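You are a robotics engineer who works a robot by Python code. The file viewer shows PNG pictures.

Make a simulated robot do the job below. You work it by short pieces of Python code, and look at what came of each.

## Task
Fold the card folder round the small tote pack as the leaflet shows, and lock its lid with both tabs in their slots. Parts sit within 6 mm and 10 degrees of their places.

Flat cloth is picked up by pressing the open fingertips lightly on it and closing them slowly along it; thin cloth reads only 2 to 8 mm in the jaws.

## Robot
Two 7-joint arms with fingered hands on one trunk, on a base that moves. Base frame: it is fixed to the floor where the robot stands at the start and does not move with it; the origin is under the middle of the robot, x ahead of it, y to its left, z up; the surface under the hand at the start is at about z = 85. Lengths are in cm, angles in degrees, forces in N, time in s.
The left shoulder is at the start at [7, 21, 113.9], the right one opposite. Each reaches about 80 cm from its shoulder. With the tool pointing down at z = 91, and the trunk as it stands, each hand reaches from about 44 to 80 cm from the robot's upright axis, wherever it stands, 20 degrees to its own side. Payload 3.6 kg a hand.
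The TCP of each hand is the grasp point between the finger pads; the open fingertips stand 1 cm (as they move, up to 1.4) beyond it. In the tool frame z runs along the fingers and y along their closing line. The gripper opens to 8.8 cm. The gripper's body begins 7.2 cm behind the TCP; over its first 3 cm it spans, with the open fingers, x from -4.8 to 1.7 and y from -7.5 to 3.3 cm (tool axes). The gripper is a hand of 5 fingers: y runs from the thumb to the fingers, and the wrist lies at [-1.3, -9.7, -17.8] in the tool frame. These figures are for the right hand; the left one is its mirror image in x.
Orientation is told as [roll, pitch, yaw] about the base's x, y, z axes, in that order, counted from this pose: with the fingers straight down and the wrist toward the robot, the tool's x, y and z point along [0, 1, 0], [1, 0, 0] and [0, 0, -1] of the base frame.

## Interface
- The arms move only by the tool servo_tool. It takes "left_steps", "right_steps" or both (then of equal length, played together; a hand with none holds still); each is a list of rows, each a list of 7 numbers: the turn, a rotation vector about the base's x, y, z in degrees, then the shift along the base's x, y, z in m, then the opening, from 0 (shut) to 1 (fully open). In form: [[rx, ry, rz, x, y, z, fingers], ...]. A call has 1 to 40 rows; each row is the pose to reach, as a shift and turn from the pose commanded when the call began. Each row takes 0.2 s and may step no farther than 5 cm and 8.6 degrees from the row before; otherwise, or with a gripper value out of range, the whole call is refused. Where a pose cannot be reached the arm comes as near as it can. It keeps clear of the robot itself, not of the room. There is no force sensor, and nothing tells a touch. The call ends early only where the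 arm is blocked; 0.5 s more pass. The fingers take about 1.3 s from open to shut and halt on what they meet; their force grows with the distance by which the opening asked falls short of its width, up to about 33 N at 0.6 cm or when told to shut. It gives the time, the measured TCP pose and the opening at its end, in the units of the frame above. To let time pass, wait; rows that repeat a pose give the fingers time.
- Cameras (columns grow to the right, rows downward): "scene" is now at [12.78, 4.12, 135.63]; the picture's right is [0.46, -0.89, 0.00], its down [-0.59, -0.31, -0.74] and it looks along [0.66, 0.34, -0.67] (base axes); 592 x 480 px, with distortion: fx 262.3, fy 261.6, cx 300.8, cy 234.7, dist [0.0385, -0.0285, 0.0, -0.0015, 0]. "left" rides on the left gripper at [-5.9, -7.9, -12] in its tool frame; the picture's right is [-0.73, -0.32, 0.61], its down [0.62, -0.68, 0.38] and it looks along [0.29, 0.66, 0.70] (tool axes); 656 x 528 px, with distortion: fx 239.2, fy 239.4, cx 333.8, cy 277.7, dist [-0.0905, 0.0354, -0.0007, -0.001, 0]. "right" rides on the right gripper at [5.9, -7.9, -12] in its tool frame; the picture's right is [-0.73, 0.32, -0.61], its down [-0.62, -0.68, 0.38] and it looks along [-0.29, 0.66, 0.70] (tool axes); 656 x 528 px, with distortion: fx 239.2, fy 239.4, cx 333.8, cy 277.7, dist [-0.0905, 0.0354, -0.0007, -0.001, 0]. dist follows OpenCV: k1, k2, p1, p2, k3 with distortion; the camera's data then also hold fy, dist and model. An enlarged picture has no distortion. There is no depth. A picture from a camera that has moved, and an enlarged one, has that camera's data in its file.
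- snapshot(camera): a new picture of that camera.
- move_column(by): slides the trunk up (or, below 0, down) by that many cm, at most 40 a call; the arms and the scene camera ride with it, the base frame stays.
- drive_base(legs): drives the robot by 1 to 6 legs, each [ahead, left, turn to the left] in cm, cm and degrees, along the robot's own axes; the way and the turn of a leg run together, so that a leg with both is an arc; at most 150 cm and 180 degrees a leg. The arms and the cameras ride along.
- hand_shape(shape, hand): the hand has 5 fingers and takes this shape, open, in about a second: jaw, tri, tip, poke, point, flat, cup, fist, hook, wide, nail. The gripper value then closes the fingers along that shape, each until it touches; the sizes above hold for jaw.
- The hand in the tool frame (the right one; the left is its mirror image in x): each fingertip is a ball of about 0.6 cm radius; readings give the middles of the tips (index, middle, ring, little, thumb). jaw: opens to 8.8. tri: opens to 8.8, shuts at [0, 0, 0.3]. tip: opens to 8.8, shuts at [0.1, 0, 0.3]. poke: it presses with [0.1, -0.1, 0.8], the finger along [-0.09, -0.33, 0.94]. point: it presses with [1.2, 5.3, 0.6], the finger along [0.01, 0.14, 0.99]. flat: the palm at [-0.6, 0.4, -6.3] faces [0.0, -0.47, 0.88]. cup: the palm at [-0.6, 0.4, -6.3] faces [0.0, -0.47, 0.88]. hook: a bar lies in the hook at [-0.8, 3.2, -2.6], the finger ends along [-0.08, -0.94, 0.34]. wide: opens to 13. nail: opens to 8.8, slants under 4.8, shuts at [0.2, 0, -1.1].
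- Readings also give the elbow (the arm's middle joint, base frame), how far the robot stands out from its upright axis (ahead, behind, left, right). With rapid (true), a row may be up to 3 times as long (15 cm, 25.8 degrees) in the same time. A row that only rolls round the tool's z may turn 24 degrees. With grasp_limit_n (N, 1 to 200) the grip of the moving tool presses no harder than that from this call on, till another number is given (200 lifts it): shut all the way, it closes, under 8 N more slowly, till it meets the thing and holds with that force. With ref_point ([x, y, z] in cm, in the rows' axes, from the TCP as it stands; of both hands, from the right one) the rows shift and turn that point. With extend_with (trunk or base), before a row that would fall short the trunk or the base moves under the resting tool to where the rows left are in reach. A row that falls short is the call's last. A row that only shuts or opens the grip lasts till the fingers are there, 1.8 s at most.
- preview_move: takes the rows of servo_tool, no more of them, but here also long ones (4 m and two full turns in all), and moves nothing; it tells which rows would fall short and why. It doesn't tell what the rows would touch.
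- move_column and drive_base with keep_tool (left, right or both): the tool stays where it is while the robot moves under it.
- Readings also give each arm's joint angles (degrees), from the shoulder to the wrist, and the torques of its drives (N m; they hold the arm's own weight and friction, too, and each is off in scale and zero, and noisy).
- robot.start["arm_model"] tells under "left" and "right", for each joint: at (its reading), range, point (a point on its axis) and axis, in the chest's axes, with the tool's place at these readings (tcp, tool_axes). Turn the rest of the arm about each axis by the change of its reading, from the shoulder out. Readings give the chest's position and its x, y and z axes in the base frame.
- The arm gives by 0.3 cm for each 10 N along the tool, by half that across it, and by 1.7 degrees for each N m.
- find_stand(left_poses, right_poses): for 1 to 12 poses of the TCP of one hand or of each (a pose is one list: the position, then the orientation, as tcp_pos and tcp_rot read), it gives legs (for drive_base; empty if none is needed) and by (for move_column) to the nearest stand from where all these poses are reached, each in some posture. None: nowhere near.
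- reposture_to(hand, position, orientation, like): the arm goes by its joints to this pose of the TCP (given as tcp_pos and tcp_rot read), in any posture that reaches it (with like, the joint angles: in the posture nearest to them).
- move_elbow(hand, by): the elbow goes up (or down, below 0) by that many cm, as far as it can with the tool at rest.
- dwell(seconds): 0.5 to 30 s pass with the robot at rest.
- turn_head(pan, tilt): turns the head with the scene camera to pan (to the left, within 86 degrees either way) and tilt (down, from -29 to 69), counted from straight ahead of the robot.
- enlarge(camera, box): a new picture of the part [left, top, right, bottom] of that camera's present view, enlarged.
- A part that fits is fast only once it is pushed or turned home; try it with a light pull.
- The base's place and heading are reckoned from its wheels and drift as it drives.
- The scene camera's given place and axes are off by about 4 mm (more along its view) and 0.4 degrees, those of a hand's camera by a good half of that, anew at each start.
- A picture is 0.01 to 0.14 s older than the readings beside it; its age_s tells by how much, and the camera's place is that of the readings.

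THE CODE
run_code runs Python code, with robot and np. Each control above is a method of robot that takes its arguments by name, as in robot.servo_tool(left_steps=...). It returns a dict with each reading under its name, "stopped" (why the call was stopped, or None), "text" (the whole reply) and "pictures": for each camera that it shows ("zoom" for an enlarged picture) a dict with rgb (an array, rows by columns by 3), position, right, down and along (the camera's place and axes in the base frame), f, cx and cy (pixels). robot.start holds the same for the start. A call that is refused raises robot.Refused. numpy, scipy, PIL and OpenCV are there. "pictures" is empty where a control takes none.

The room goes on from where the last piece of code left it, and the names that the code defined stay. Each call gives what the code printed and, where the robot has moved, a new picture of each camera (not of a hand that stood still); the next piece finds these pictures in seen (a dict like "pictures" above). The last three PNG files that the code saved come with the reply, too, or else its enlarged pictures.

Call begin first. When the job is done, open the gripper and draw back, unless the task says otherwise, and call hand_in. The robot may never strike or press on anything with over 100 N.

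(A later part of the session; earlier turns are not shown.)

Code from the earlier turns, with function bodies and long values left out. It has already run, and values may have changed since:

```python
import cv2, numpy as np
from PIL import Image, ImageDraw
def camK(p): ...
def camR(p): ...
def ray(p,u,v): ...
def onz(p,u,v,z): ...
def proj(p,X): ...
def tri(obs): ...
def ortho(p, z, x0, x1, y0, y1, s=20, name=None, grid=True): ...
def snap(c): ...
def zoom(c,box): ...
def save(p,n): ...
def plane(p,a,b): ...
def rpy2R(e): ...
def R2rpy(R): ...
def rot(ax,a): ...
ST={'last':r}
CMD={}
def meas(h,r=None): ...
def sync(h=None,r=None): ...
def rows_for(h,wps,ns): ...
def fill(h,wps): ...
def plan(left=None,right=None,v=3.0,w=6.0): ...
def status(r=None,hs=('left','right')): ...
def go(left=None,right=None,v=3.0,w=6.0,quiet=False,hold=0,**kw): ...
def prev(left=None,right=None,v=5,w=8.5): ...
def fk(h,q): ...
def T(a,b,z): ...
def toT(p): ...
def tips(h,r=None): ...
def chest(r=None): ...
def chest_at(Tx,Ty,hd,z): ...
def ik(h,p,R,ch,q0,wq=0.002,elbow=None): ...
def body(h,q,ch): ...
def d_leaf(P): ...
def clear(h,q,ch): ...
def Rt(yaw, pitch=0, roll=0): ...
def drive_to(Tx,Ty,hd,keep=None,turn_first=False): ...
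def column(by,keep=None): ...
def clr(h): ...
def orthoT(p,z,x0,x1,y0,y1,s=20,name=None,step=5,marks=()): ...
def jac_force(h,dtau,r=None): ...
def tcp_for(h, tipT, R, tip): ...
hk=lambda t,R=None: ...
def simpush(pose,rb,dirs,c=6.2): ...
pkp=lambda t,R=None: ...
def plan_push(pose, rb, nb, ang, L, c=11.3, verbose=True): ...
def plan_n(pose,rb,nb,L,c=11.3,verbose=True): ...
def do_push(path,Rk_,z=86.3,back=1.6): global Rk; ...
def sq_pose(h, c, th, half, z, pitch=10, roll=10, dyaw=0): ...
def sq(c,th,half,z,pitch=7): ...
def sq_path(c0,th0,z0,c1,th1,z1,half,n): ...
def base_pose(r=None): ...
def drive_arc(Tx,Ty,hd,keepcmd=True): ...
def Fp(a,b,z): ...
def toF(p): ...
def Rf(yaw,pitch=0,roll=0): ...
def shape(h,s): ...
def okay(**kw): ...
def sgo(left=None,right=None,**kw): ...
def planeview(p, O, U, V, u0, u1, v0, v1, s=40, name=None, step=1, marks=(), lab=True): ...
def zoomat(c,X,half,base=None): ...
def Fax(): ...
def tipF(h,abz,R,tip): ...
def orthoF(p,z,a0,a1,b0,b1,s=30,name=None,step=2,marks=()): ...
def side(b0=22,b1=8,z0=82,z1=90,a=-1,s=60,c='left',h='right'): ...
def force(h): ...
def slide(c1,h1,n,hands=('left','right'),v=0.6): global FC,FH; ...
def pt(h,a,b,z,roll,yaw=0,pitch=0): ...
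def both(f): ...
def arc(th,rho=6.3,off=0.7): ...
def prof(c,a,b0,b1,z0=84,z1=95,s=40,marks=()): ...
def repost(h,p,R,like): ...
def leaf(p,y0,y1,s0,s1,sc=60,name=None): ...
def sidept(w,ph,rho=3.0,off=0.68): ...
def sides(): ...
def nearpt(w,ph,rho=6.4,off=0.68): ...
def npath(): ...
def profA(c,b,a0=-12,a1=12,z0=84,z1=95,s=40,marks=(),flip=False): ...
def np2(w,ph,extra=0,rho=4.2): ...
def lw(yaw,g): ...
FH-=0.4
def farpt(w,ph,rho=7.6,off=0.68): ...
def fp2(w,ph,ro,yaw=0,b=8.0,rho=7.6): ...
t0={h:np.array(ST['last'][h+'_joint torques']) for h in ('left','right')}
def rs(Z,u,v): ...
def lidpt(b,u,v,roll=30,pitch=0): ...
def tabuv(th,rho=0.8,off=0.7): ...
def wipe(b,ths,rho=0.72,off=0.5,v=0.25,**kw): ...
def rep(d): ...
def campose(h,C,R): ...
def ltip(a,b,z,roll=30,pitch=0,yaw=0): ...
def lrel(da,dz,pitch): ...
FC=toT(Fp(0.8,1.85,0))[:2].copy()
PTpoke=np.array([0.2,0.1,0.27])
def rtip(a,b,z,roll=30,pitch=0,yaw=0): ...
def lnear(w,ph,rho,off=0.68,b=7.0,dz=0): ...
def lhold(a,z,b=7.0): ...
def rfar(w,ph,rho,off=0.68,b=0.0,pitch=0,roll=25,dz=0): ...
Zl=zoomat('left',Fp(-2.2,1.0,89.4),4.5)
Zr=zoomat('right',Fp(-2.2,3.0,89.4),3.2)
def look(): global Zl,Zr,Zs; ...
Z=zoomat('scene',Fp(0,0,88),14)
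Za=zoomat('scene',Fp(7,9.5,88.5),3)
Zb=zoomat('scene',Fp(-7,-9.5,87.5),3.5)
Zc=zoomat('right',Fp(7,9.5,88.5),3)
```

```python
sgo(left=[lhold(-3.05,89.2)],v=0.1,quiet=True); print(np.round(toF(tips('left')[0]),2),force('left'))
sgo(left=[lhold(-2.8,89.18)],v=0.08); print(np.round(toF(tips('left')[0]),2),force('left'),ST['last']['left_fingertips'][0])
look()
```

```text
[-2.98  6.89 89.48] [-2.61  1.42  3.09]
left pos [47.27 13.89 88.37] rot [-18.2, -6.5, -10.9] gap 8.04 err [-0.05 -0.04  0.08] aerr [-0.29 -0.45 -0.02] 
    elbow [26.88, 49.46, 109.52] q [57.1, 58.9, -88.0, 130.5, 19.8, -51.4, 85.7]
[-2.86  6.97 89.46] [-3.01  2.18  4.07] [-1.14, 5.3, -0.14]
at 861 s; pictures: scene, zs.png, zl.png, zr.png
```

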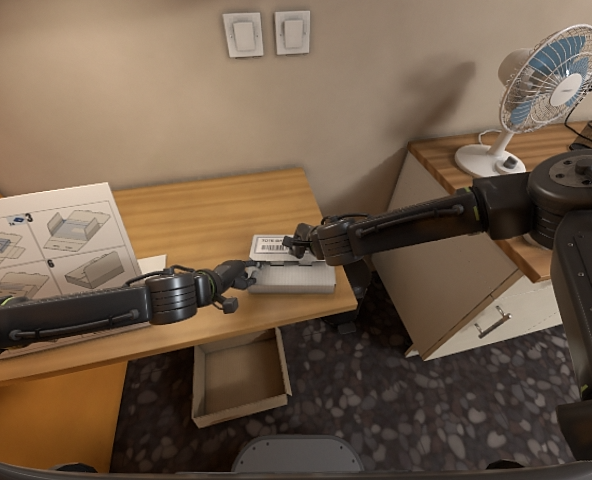

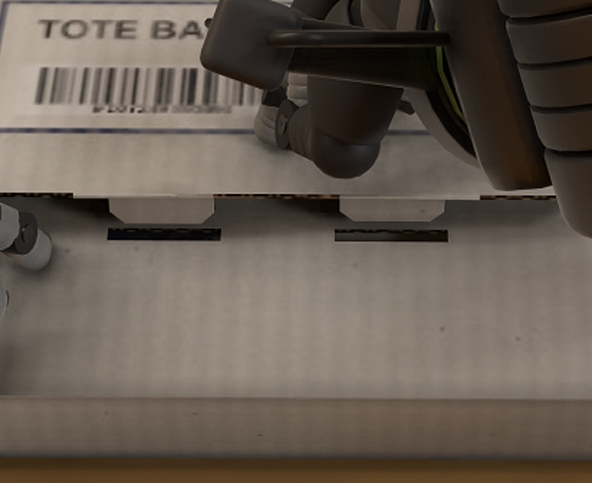

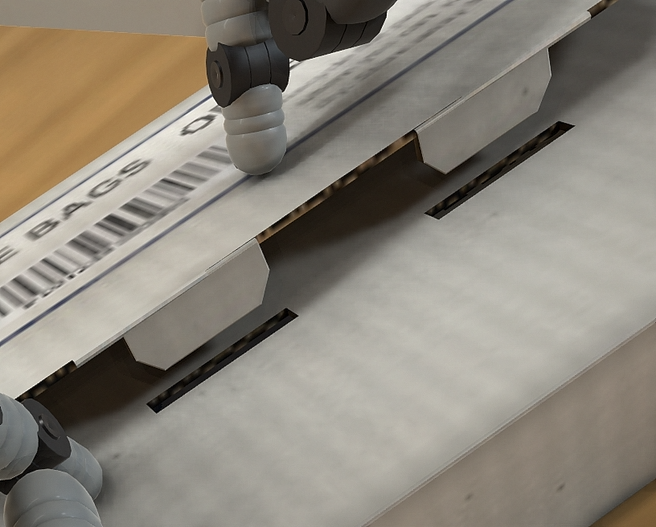

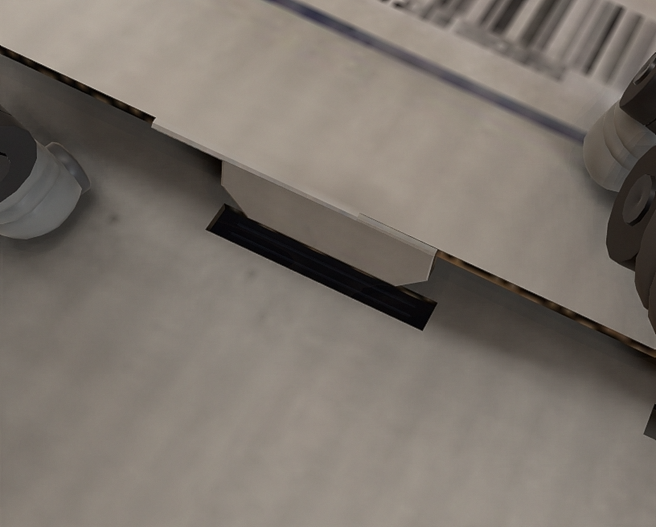

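```python
r=rep({'tab tip L':[(Zl,165,371),(Zr,248,219)],'tab tip R':[(Zl,263,302),(Zr,396,287)],
'slot far L':[(Zl,146,404),(Zr,225,203)],'slot near L':[(Zl,156,413),(Zr,206,230)],'slot far R':[(Zl,286,308),(Zr,437,302)],'slot near R':[(Zl,298,315),(Zr,423,331)]})
```

```text
tab tip L       [-2.17  4.37 89.5 ] [0.1 0.1]
tab tip R       [-2.2   2.2  89.56] [0.1 0.1]
slot far L      [-1.92  4.9  88.95] [0.08 0.08]
slot near L     [-2.36  4.9  88.98] [0.09 0.09]
slot far R      [-1.93  1.69 88.95] [0.1 0.1]
slot near R     [-2.36  1.69 88.97] [0.12 0.12]
at 861 s; pictures: none, as the robot has not moved
```

```python
ZlR=zoomat('left',Fp(-2.1,-3.3,89.3),2.0); ZlL=zoomat('left',Fp(-2.1,3.3,89.3),2.0)
save(ZlR,'a.png'); save(ZlL,'b.png')
Zs=zoomat('scene',Fp(-1.7,0.3,89.3),5.5); save(Zs,'c.png')
print(toF(ZlR['position']),ZlR['f'],ZlL['f'])
```

```text
[-17.4    8.65 100.76] 2272.8 2483.8
at 861 s; pictures: a.png, b.png, c.png
```

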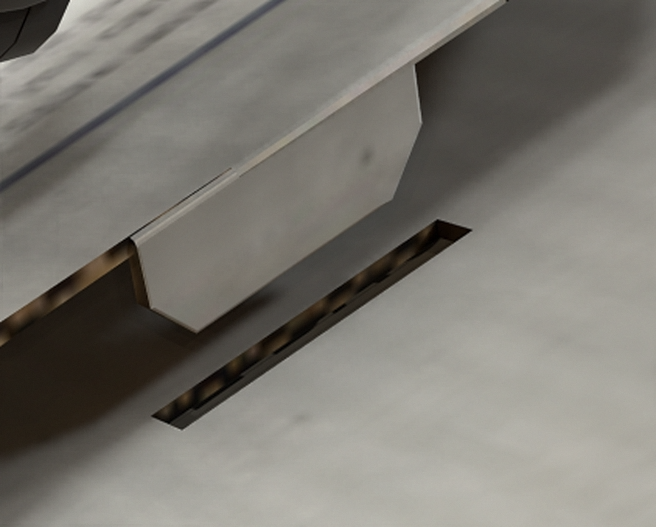

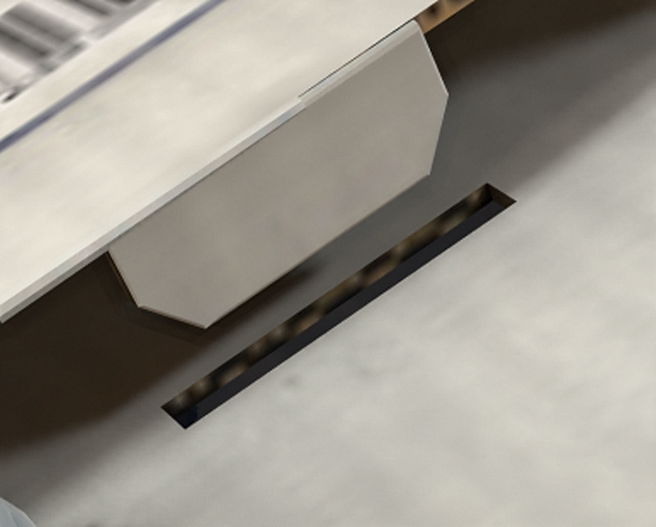

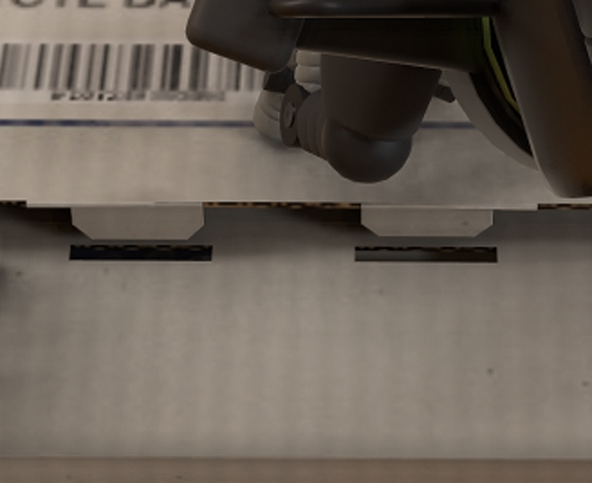

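```python
for nm,Z,tp,sl in (('R',ZlR,[(197,332),(394,199)],[(151,416),(182,430),(438,220),(472,230)]),('L',ZlL,[(206,327),(430,174)],[(161,407),(185,429),(487,183),(516,201)])):
    print(nm,'tip',[np.round(toF(onz(Z,*p,89.53)),2) for p in tp],'slot',[np.round(toF(onz(Z,*p,88.96))[:2],2) for p in sl])
```

```text
R tip [array([-2.01, -1.97, 89.53]), array([-2.04, -4.1 , 89.53])] slot [array([-1.87, -1.46]), array([-2.28, -1.45]), array([-1.89, -4.65]), array([-2.29, -4.66])]
L tip [array([-2.09,  4.42, 89.53]), array([-2.1 ,  2.29, 89.53])] slot [array([-1.85,  4.96]), array([-2.26,  4.96]), array([-1.86,  1.76]), array([-2.27,  1.76])]
at 861 s; pictures: none, as the robot has not moved
```

```python
sgo(left=[lhold(-2.68,89.18)],v=0.06,quiet=True); print(np.round(toF(tips('left')[0]),2),force('left'))
p0=toF(CMD['right'][0]+CMD['right'][1]@PTpoke); print(p0)
sgo(right=[rtip(p0[0]-0.06,0,p0[2]-0.3,roll=25)],v=0.1,quiet=True); print(np.round(toF(tips('right')[0]),2))
def look2():
    global ZlR,ZlL,Zr
    ZlR=zoomat('left',Fp(-2.1,-3.3,89.3),2.0); ZlL=zoomat('left',Fp(-2.1,3.3,89.3),2.0); Zr=zoomat('right',Fp(-2.2,4.0,89.3),3.8)
    save(ZlR,'a.png'); save(ZlL,'b.png'); save(Zr,'c.png')
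look2()
```

```text
[-2.78  6.78 89.48] [-4.54  3.41  7.22]
[ 0.28  0.   90.99]
[ 0.29  0.22 90.63]
at 863 s; pictures: scene, right, a.png, b.png, c.png
```

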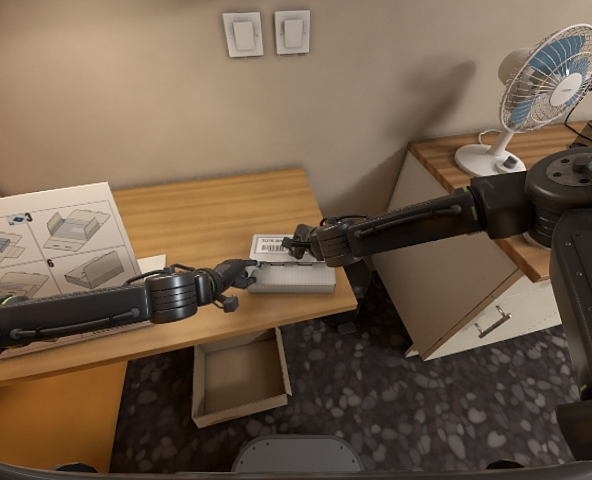

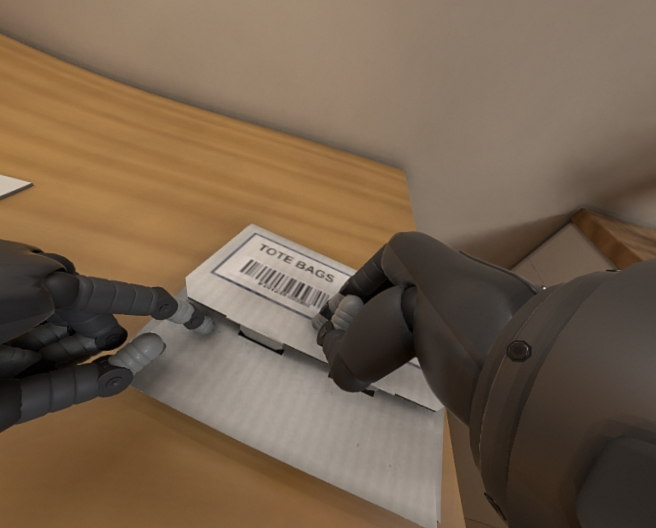

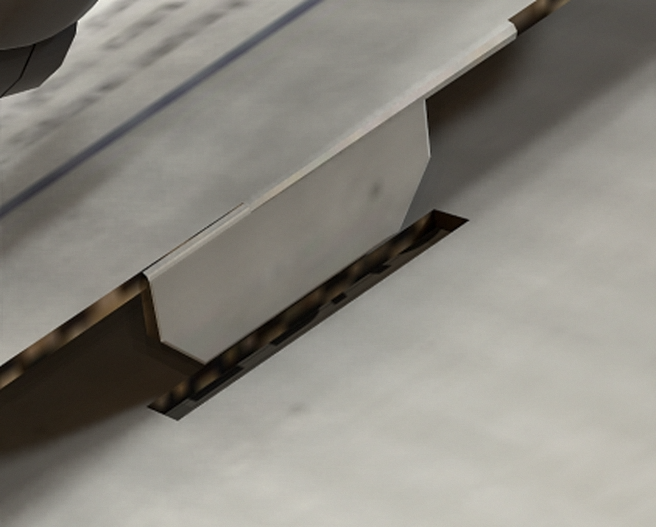

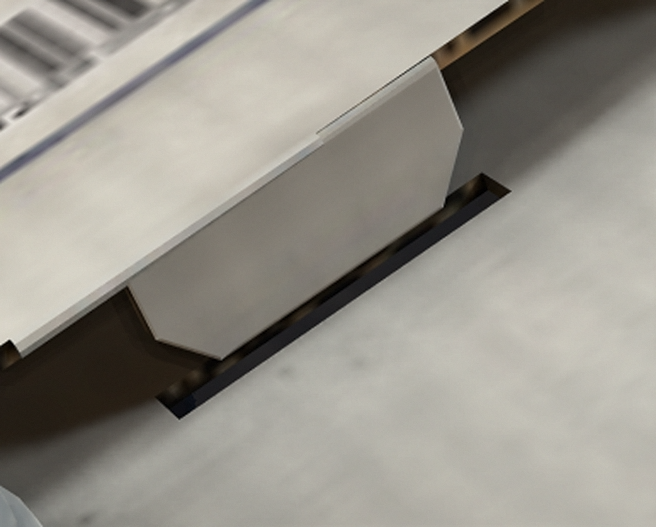

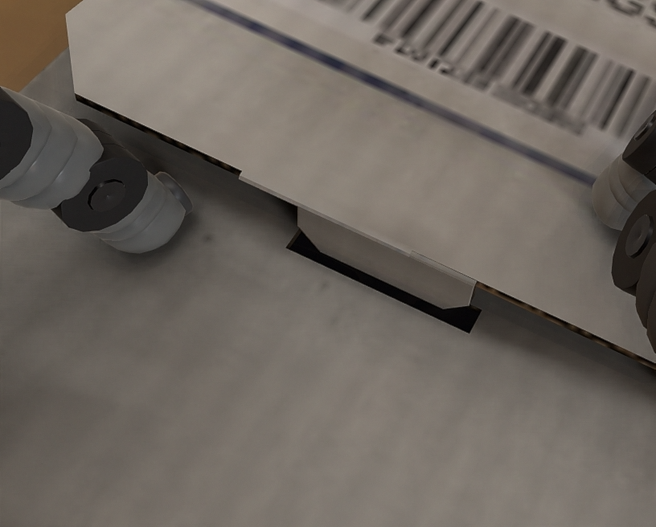

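```python
sgo(right=[rtip(0.2,0,90.28,roll=25)],v=0.1,quiet=True); print(np.round(toF(tips('right')[0]),2),force('right'),force('left'))
look2()
```

```text
[ 0.31  0.26 90.38] [3.64 0.14 1.67] [-0.95  0.33  2.19]
at 865 s; pictures: scene, right, a.png, b.png, c.png
```

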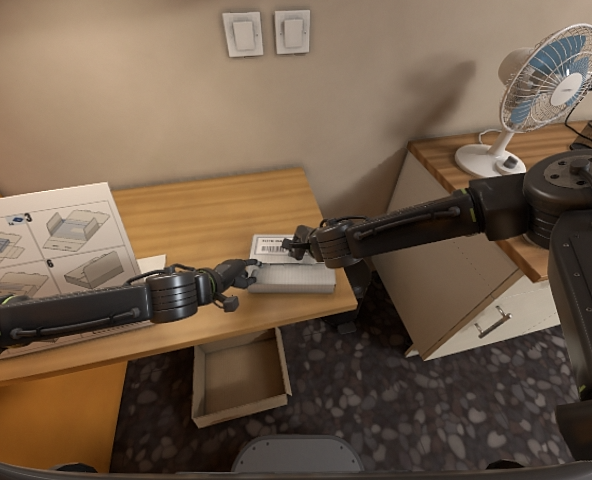

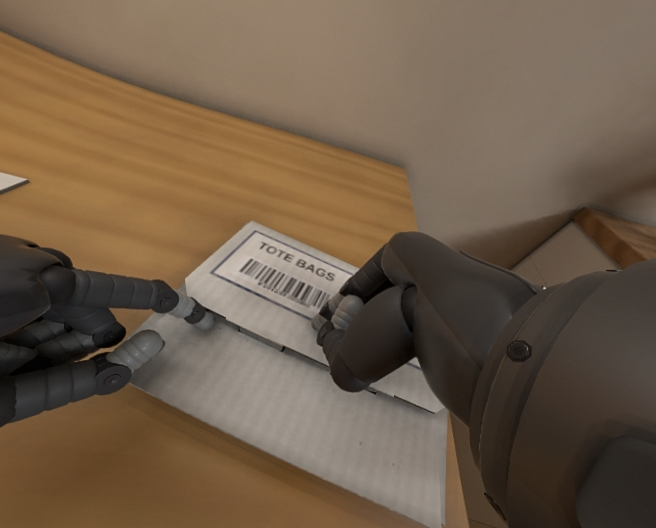

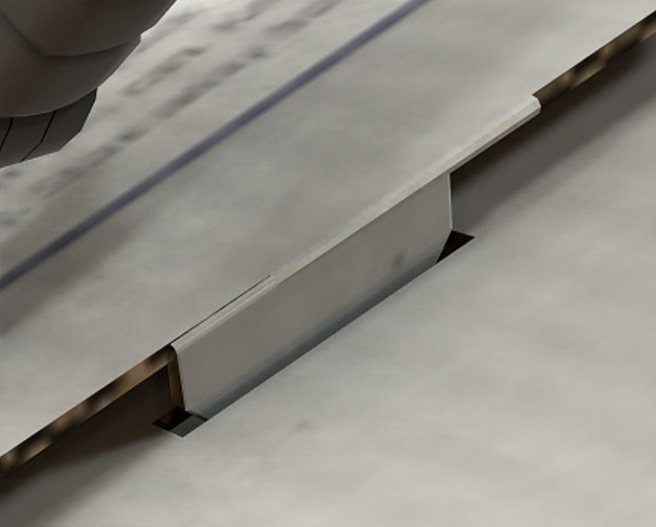

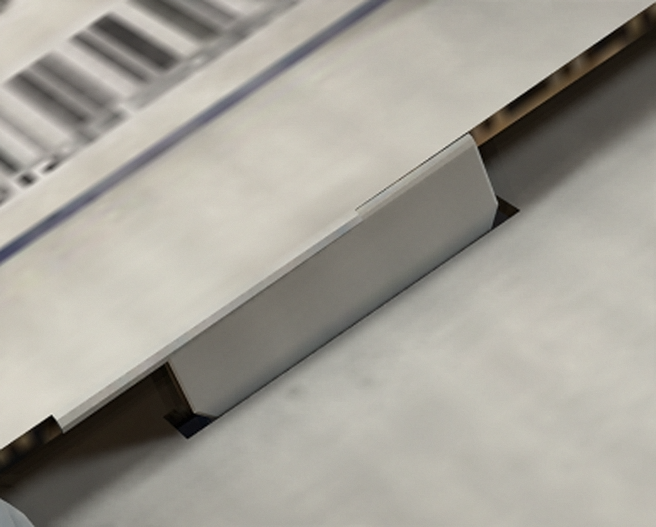

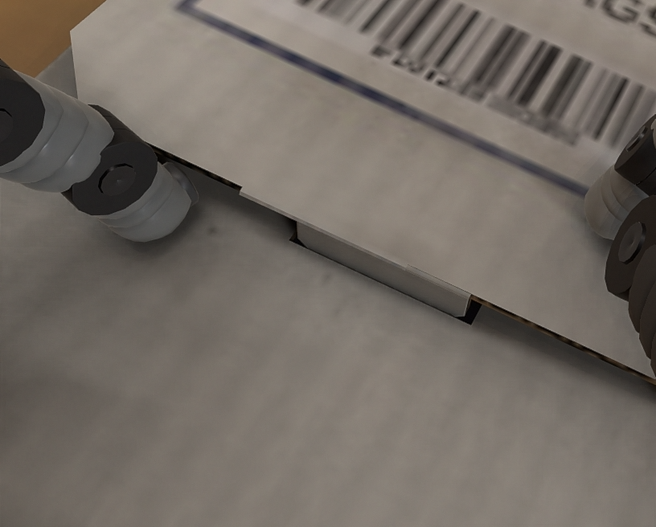

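```python
sgo(right=[rtip(0.2,0,90.08,roll=25)],v=0.1,quiet=True)
sgo(left=[lhold(-2.8,89.55),lhold(-3.0,89.9),lhold(-3.4,90.6),lhold(-4,92)],v=0.15)
print(np.round(toF(tips('right')[0]),2),force('right'))
look2()
```

```text
left pos [46.07 13.81 90.97] rot [-18.0, -6.2, -10.8] gap 8.05 err [-0.05 -0.14 -0.14] aerr [-0.04 -0.2   0.1 ] 
    elbow [26.53, 49.85, 110.52] q [59.4, 60.8, -86.4, 135.5, 24.0, -55.2, 85.0]
[ 0.35 -0.18 90.13] [ 2.3 -0.   3.3]
at 871 s; pictures: scene, left, a.png, b.png, c.png
```

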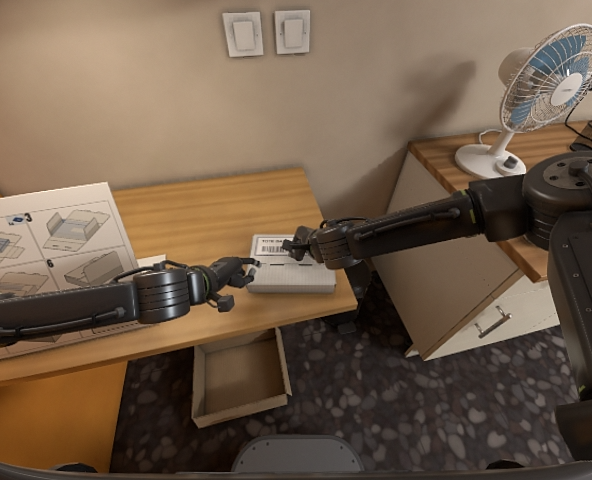

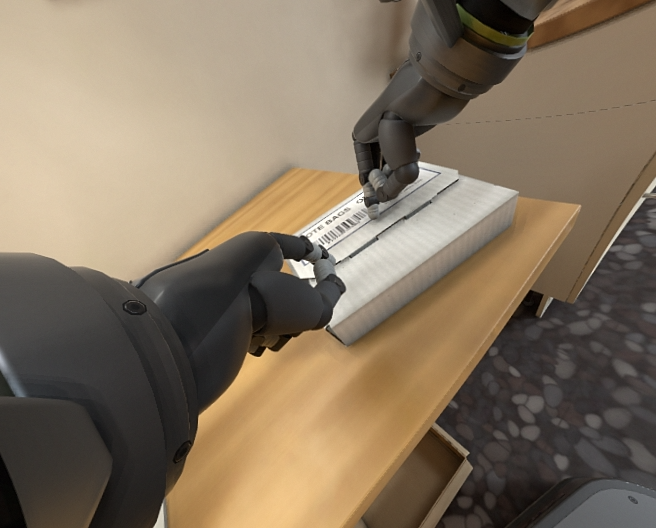

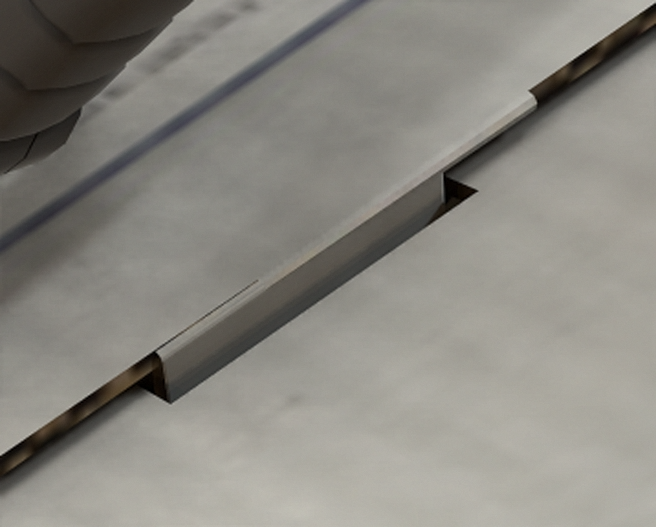

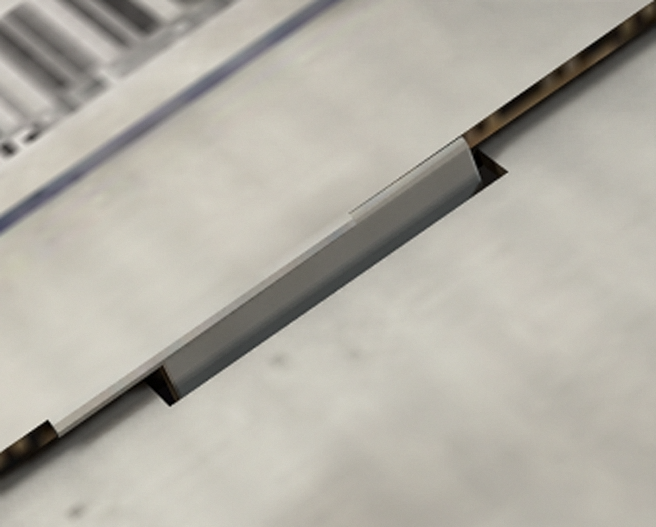

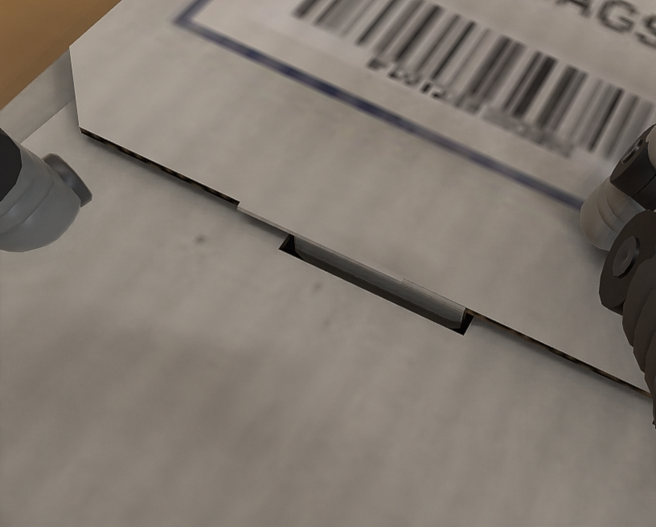

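```python
t0['right']=np.array(ST['last']['right_joint torques'])
for z in (89.85,89.65,89.45,89.25):
    r_=sgo(right=[rtip(0.2,0,z,roll=25)],v=0.1,quiet=True); p,R=meas('right')
    print(z,np.round(toF(p+R@PTpoke),2),np.round(toF(tips('right')[0]),2),force('right'))
look2()
```

```text
89.85 [ 0.16 -0.02 90.16] [ 0.21  0.02 90.14] [ 0.03 -1.3   4.32]
89.65 [ 0.13  0.14 89.91] [ 0.18  0.18 89.89] [-0.32 -2.21  7.72]
89.45 [ 0.16  0.1  89.95] [ 0.22  0.14 89.93] [ 1.01 -0.18  7.09]
89.25 [ 0.19  0.12 89.92] [ 0.24  0.16 89.9 ] [ 0.43 -0.85 13.19]
at 874 s; pictures: scene, right, a.png, b.png, c.png
```

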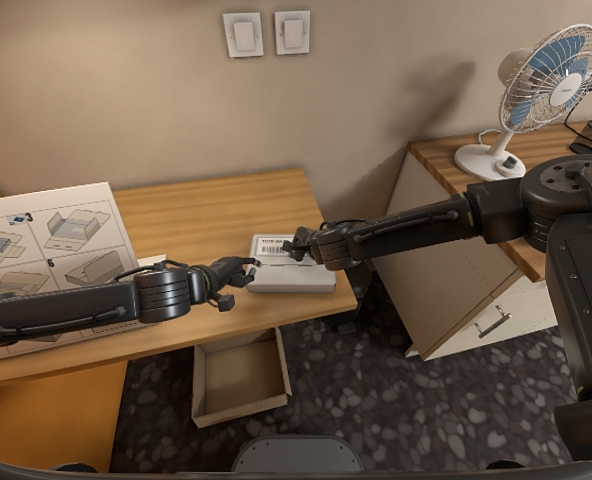

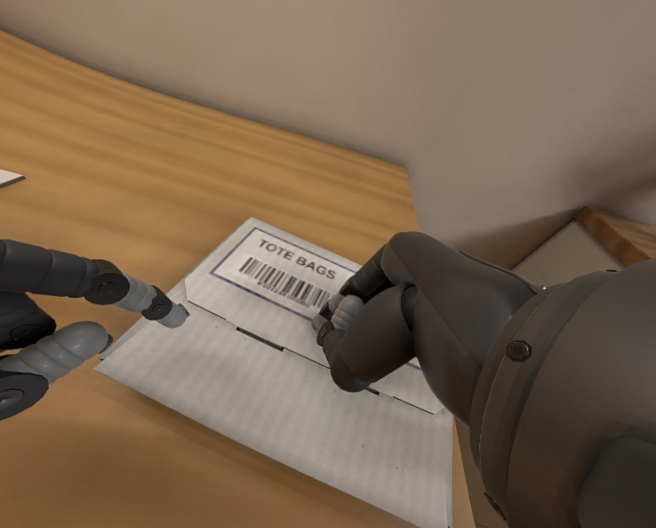

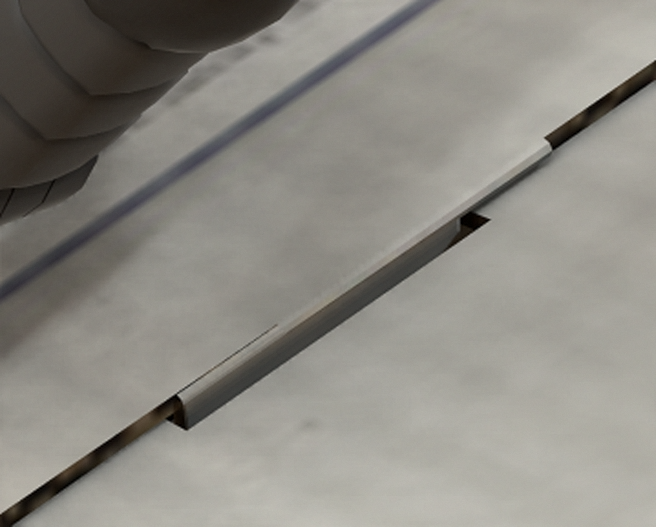

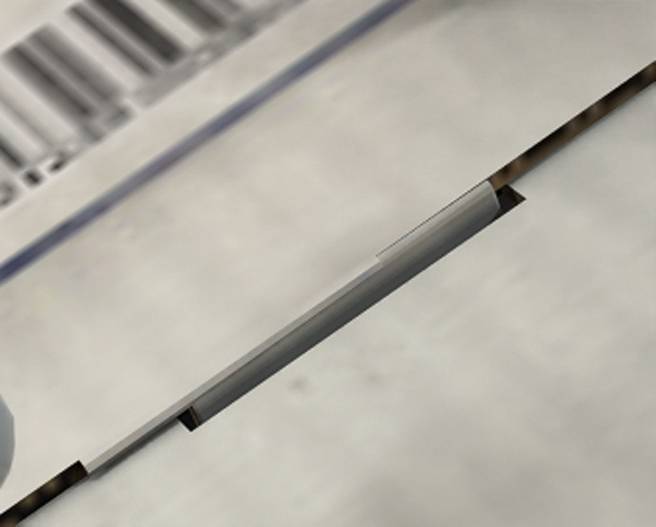

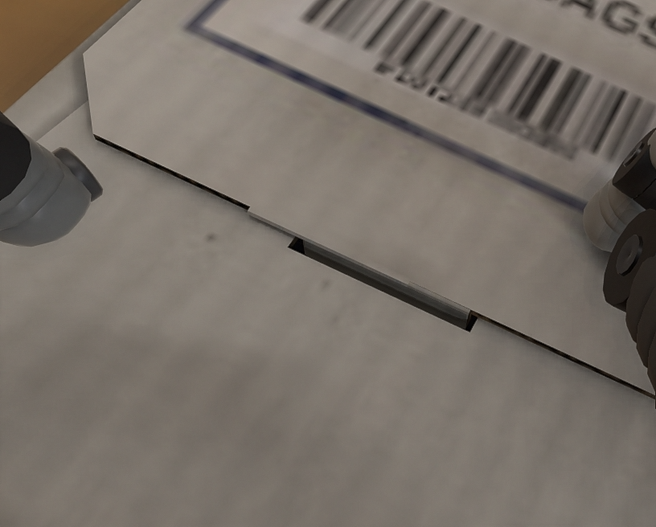

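```python
sgo(right=[rtip(0.2,0,89.55,roll=25)],v=0.1,quiet=True)
robot.dwell(seconds=30)
sgo(right=[rtip(0.2,0,90.0,roll=25),rtip(0.2,0,90.45,roll=25)],v=0.08,quiet=True); print(np.round(toF(tips('right')[0]),2),force('right'))
look2()
Z=zoomat('left',Fp(-1,0,89.6),4); save(Z,'c.png')
```

```text
[ 0.17  0.11 90.54] [ 1.16  1.45 -3.44]
at 908 s; pictures: scene, right, a.png, b.png, c.png
```

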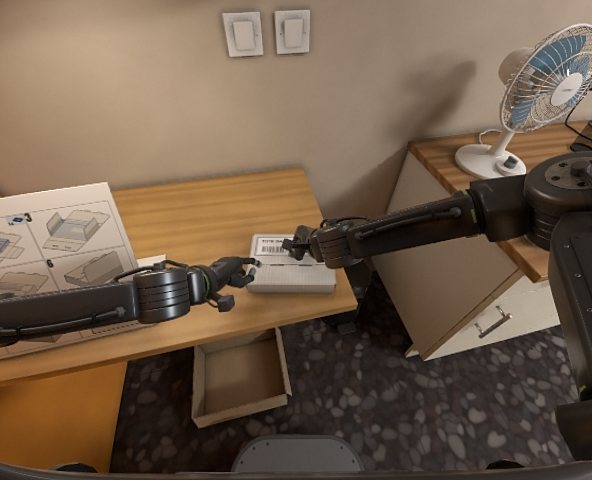

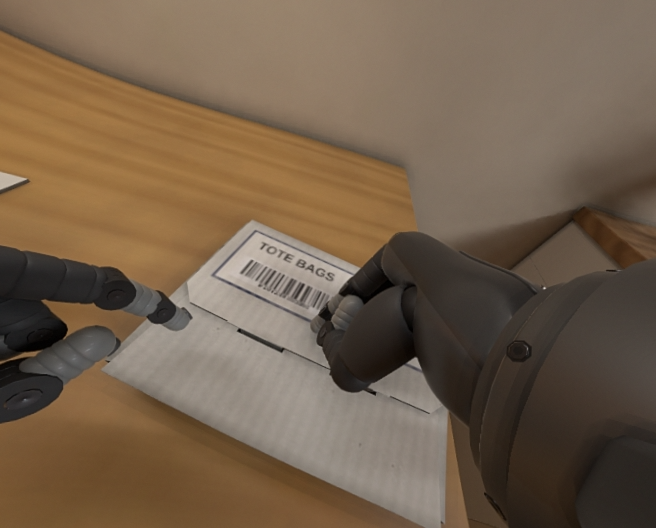

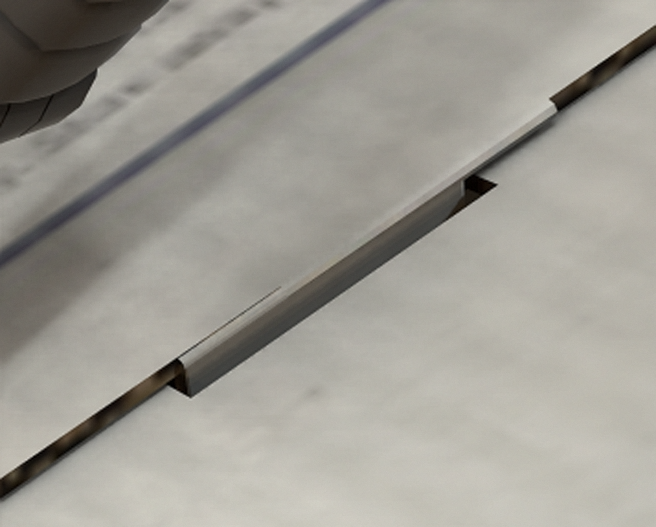

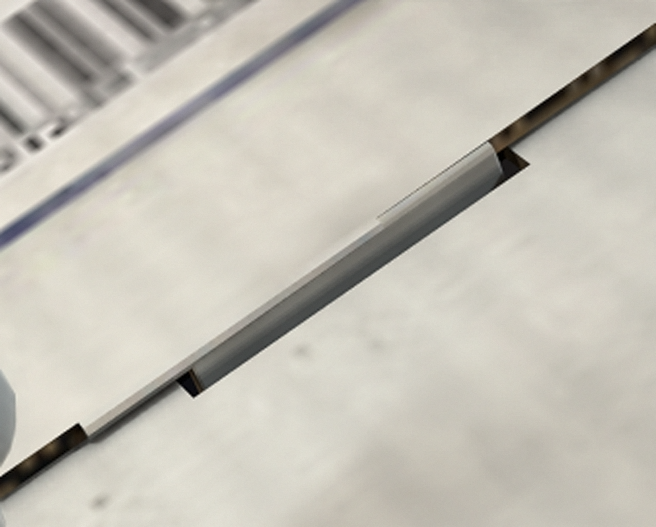

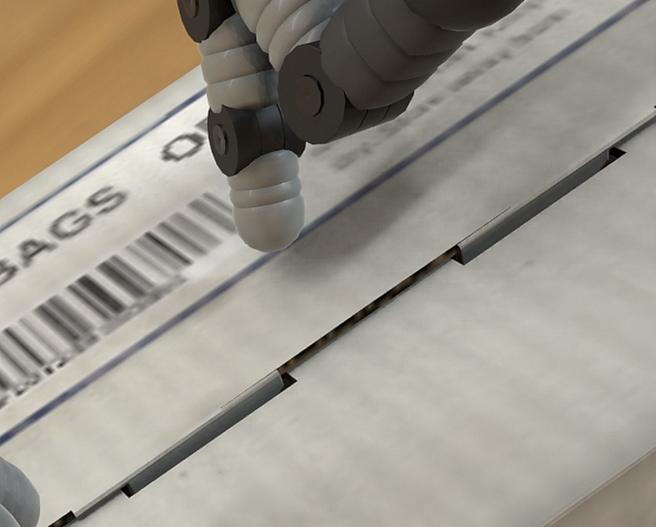

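```python
sgo(right=[rtip(0.2,0,92.0,roll=25)],v=0.3,quiet=True)
ZA=zoomat('left',Fp(-2.1,3.3,89.3),2.0); save(ZA,'a.png')
robot.dwell(seconds=20)
ZB=zoomat('left',Fp(-2.1,3.3,89.3),2.0); save(ZB,'b.png')
Z=zoomat('left',Fp(-1,-2,88.5),9); save(Z,'c.png')
```

```text
at 929 s; pictures: scene, right, a.png, b.png, c.png
```

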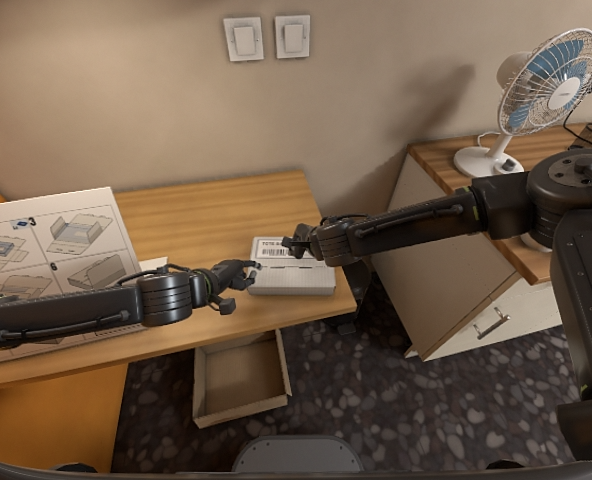

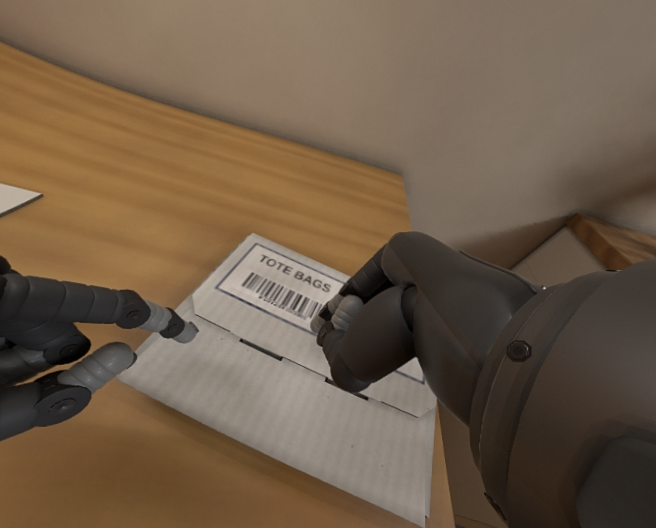

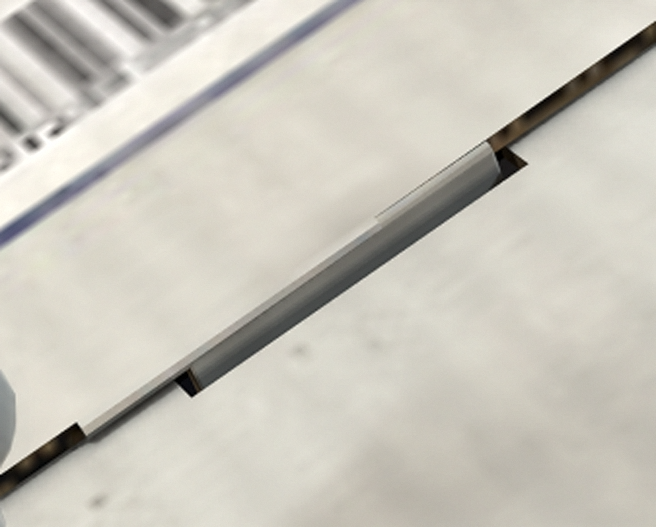

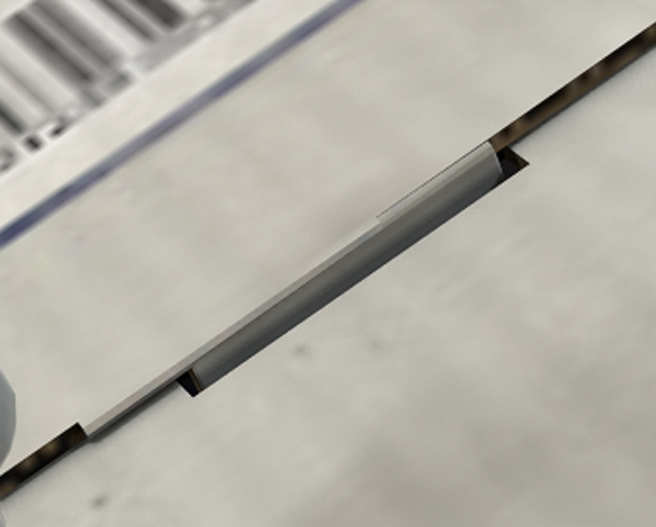

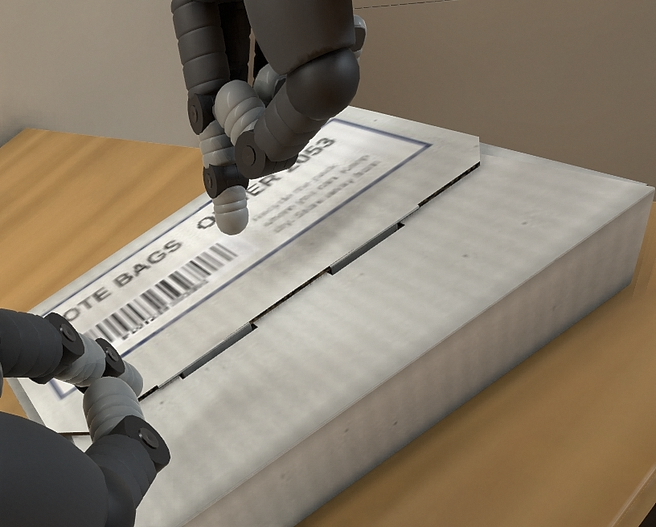

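```python
sgo(left=[ltip(-4,7,97,roll=18,pitch=6,yaw=-10)],right=[rtip(0.2,-4,97,roll=25)],v=2)
Z=zoomat('scene',Fp(0,0,88),13); save(Z,'a.png')
Rs=Rf(75,25,10)
sgo(right=[rtip(2,-14,98,roll=20,pitch=10,yaw=35),(Fp(3,-20,92),Rs)],v=2.5)
print(clr('right'))
im=profA('right',-10.0,-10,10,84,92,s=45); Image.fromarray(im).save('b.png')
Z=zoomat('right',Fp(0,-8,87.5),10); save(Z,'c.png')
```

```text
left pos [46.09 14.04 95.98] rot [-18.0, -6.1, -10.8] gap 8.05 err [-0.03  0.09 -0.13] aerr [-0.02 -0.1   0.1 ] 
    elbow [26.86, 50.35, 113.05] q [64.1, 62.0, -83.1, 139.1, 32.2, -59.1, 82.9]
right pos [54.96  0.63 97.17] rot [25.1, 0.0, -0.9] gap 0.0 err [-0.01  0.06  0.01] aerr [ 0.1 -0.   0. ] 
    elbow [36.34, -32.8, 125.87] q [105.0, 34.4, -122.0, 116.8, 41.7, -43.8, 118.2]
right pos [ 57.65 -15.27  92.08] rot [10.3, -25.0, 73.9] gap 0.0 err [ 0.03 -0.09  0.08] aerr [ 0.07  0.26 -0.07] 
    elbow [29.72, -39.75, 111.34] q [65.7, 51.3, -81.5, 73.5, 144.9, -58.1, -80.2]
[47.84 37.74 99.  ]
at 934 s; pictures: scene, right, left, a.png, b.png, c.png
```

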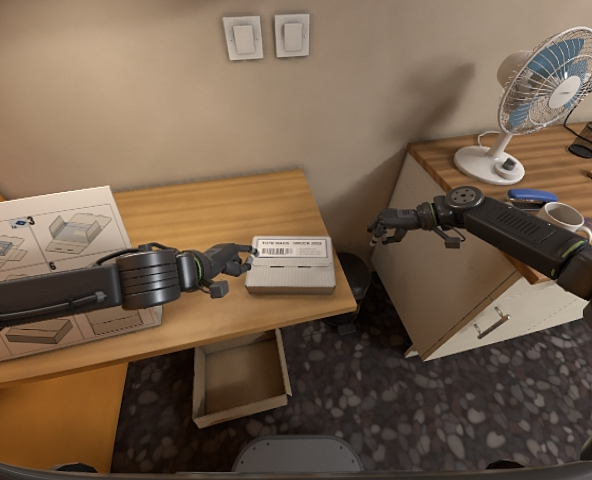

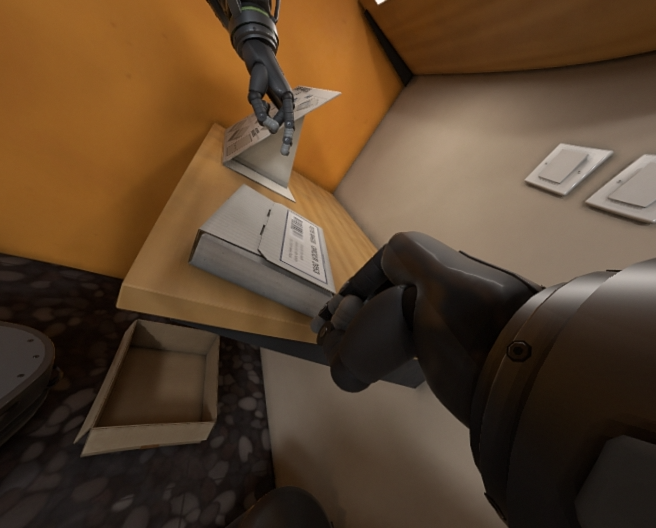

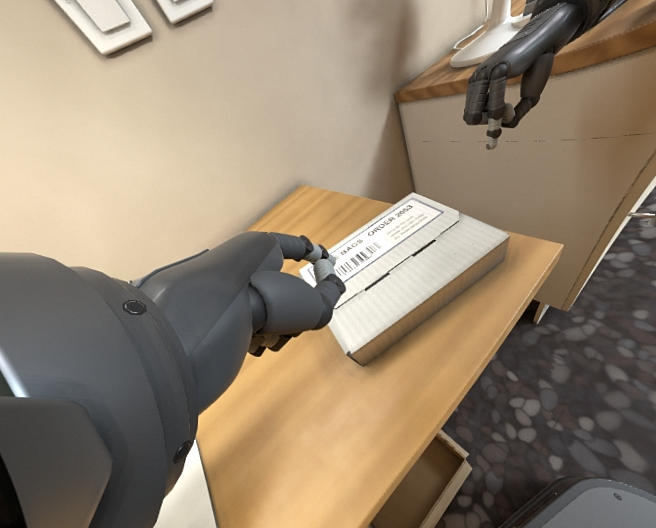

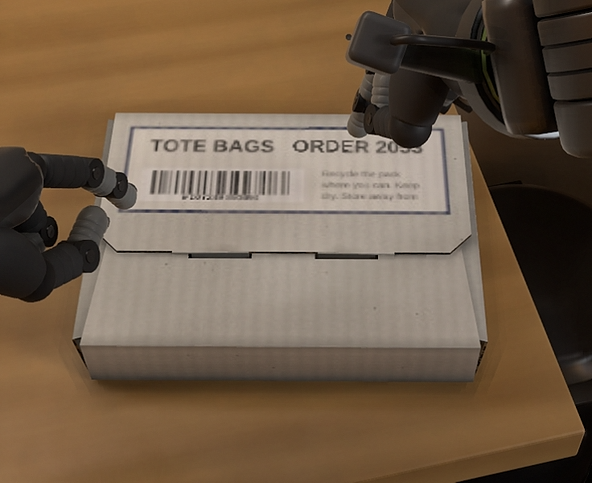

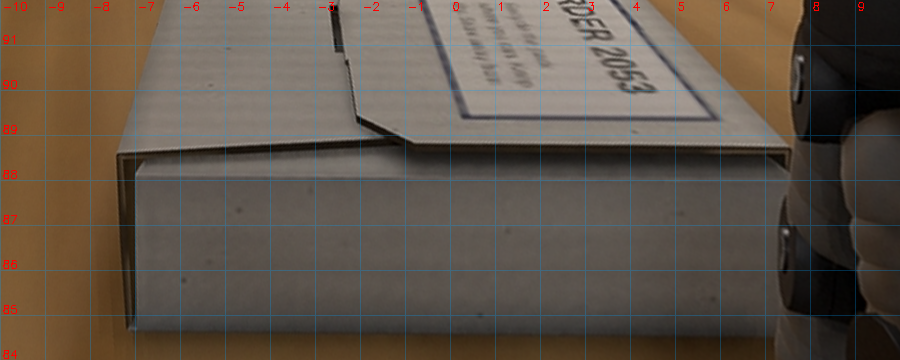

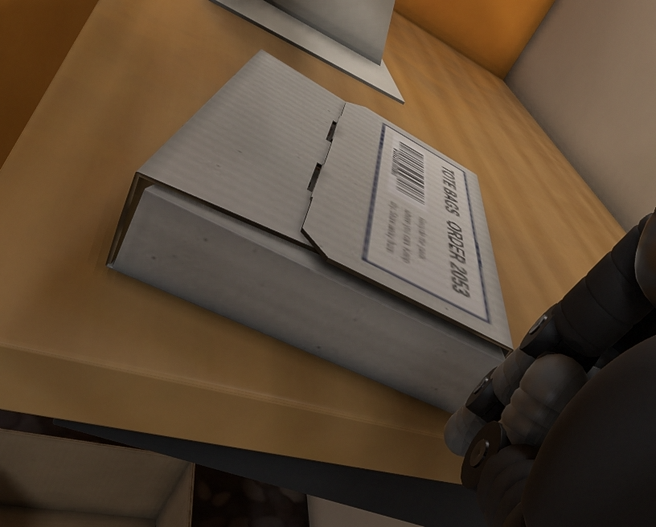

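```python
P0=robot.start['pictures']['scene']; save(P0,'a.png')
now=snap('scene')
im0=orthoT(P0,85.1,35,85,-30,35) if False else None
def ortT(p,z):
    return planeview(p,T(0,0,z),T(0,1,z)-T(0,0,z),T(1,0,z)-T(0,0,z),45,-30,35,90,9,step=5)
Image.fromarray(ortT(P0,85.1)).save('b.png'); Image.fromarray(ortT(now,85.1)).save('c.png')
print(FC,FH)
```

```text
[54.81 -6.18] -12.4
at 934 s; pictures: a.png, b.png, c.png
```

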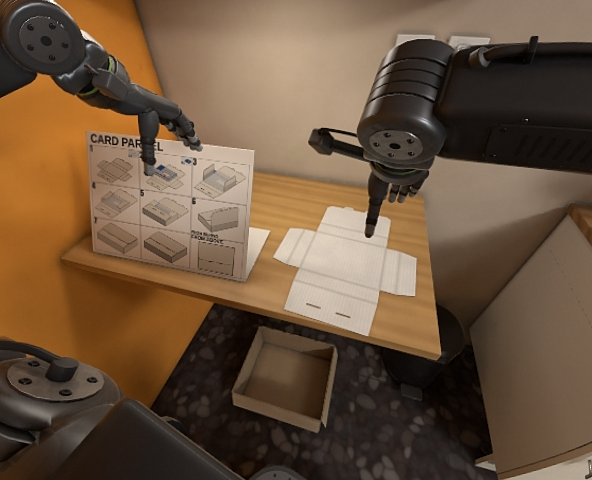

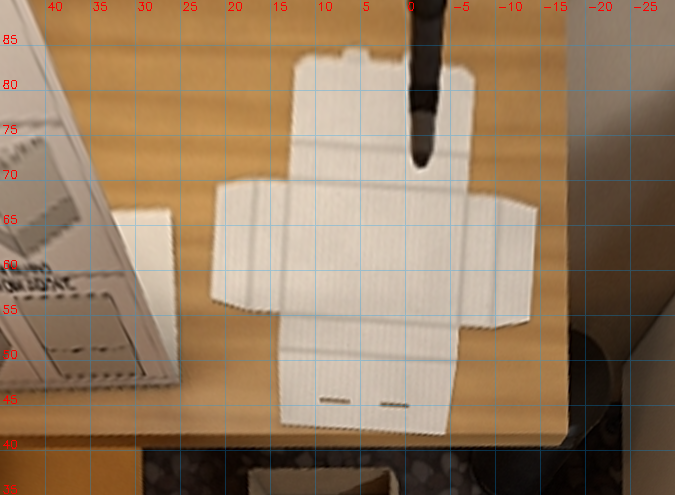

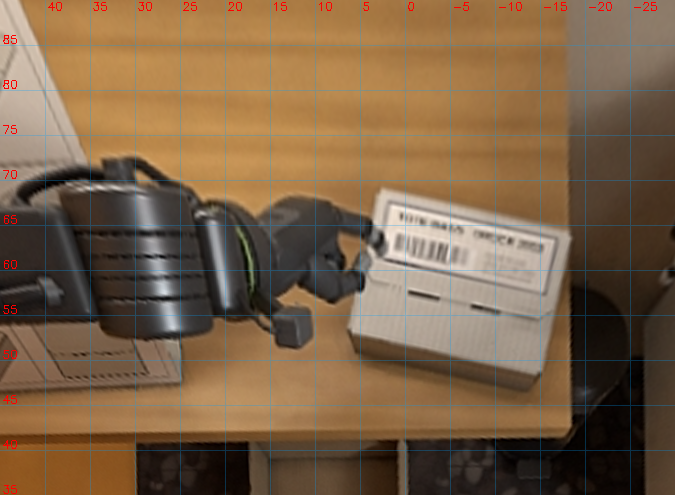

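```python
ch=chest(); qL=np.array(ST['last']['left_joint angles'])
for tgt in ((-2,14,112),(-2,16,118),(0,14,120)):
    p,R=ltip(*tgt,roll=25,pitch=20,yaw=-15); q,e=ik('left',p,R,ch,qL); print(tgt,np.round(q),round(e,2),np.round(clear('left',q,ch),1))
sgo(left=[ltip(-3,9,106,roll=20,pitch=12,yaw=-12),ltip(-2,14,116,roll=25,pitch=20,yaw=-15)],v=3); print(clr('left'))
RJ=Rf(-2.3,0,20)
sgo(right=[rtip(2,-16,97,roll=20,pitch=10,yaw=35),(Fp(-1,-15,96),RJ)],v=2.5)
shape('right','jaw'); r=go(right=[(Fp(-1,-15,96),RJ,1.0)],hold=3)
print([np.round(toF(t),2) for t in tips('right')])
```

```text
(-2, 14, 112) [ 75.  84. -72. 137.  68. -34.  53.] 0.0 [ 9.  38.4 30.5]
(-2, 16, 118) [ 80.  86. -64. 133.  86. -42.  43.] 0.0 [10.4 37.9 34.4]
(0, 14, 120) [ 81.  78. -61. 130.  84. -47.  47.] 0.0 [11.8 36.4 32.4]
left pos [ 48.85  20.71 113.78] rot [-25.1, -19.9, -15.6] gap 8.05 err [ 0.04 -0.47  0.03] aerr [-0.06  0.12  0.27] 
    elbow [17.9, 54.85, 120.21] q [80.3, 82.8, -68.5, 136.6, 75.0, -40.6, 52.7]
[11.23 38.68 32.99]
right pos [ 53.81 -10.16  95.91] rot [20.0, 0.1, -3.1] gap 0.0 err [ 0.11 -0.04 -0.09] aerr [0.01 0.1  0.1 ] 
    elbow [29.54, -41.42, 120.28] q [91.1, 56.4, -108.0, 122.5, 43.4, -50.1, 94.6]
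right pos [ 53.8  -10.17  95.92] rot [20.0, 0.1, -3.1] gap 8.31 err [ 0.1  -0.05 -0.08] aerr [0.01 0.1  0.1 ] 
    elbow [29.54, -41.42, 120.28] q [91.2, 56.3, -108.1, 122.5, 43.5, -50.1, 94.5]
[array([  4.  , -14.67,  95.81]), array([  4.08, -15.98,  95.2 ]), array([  4.1 , -17.49,  95.04]), array([  3.76, -19.09,  96.19]), array([ -5.88, -14.7 ,  95.88])]
at 941 s; pictures: scene, right, left
```

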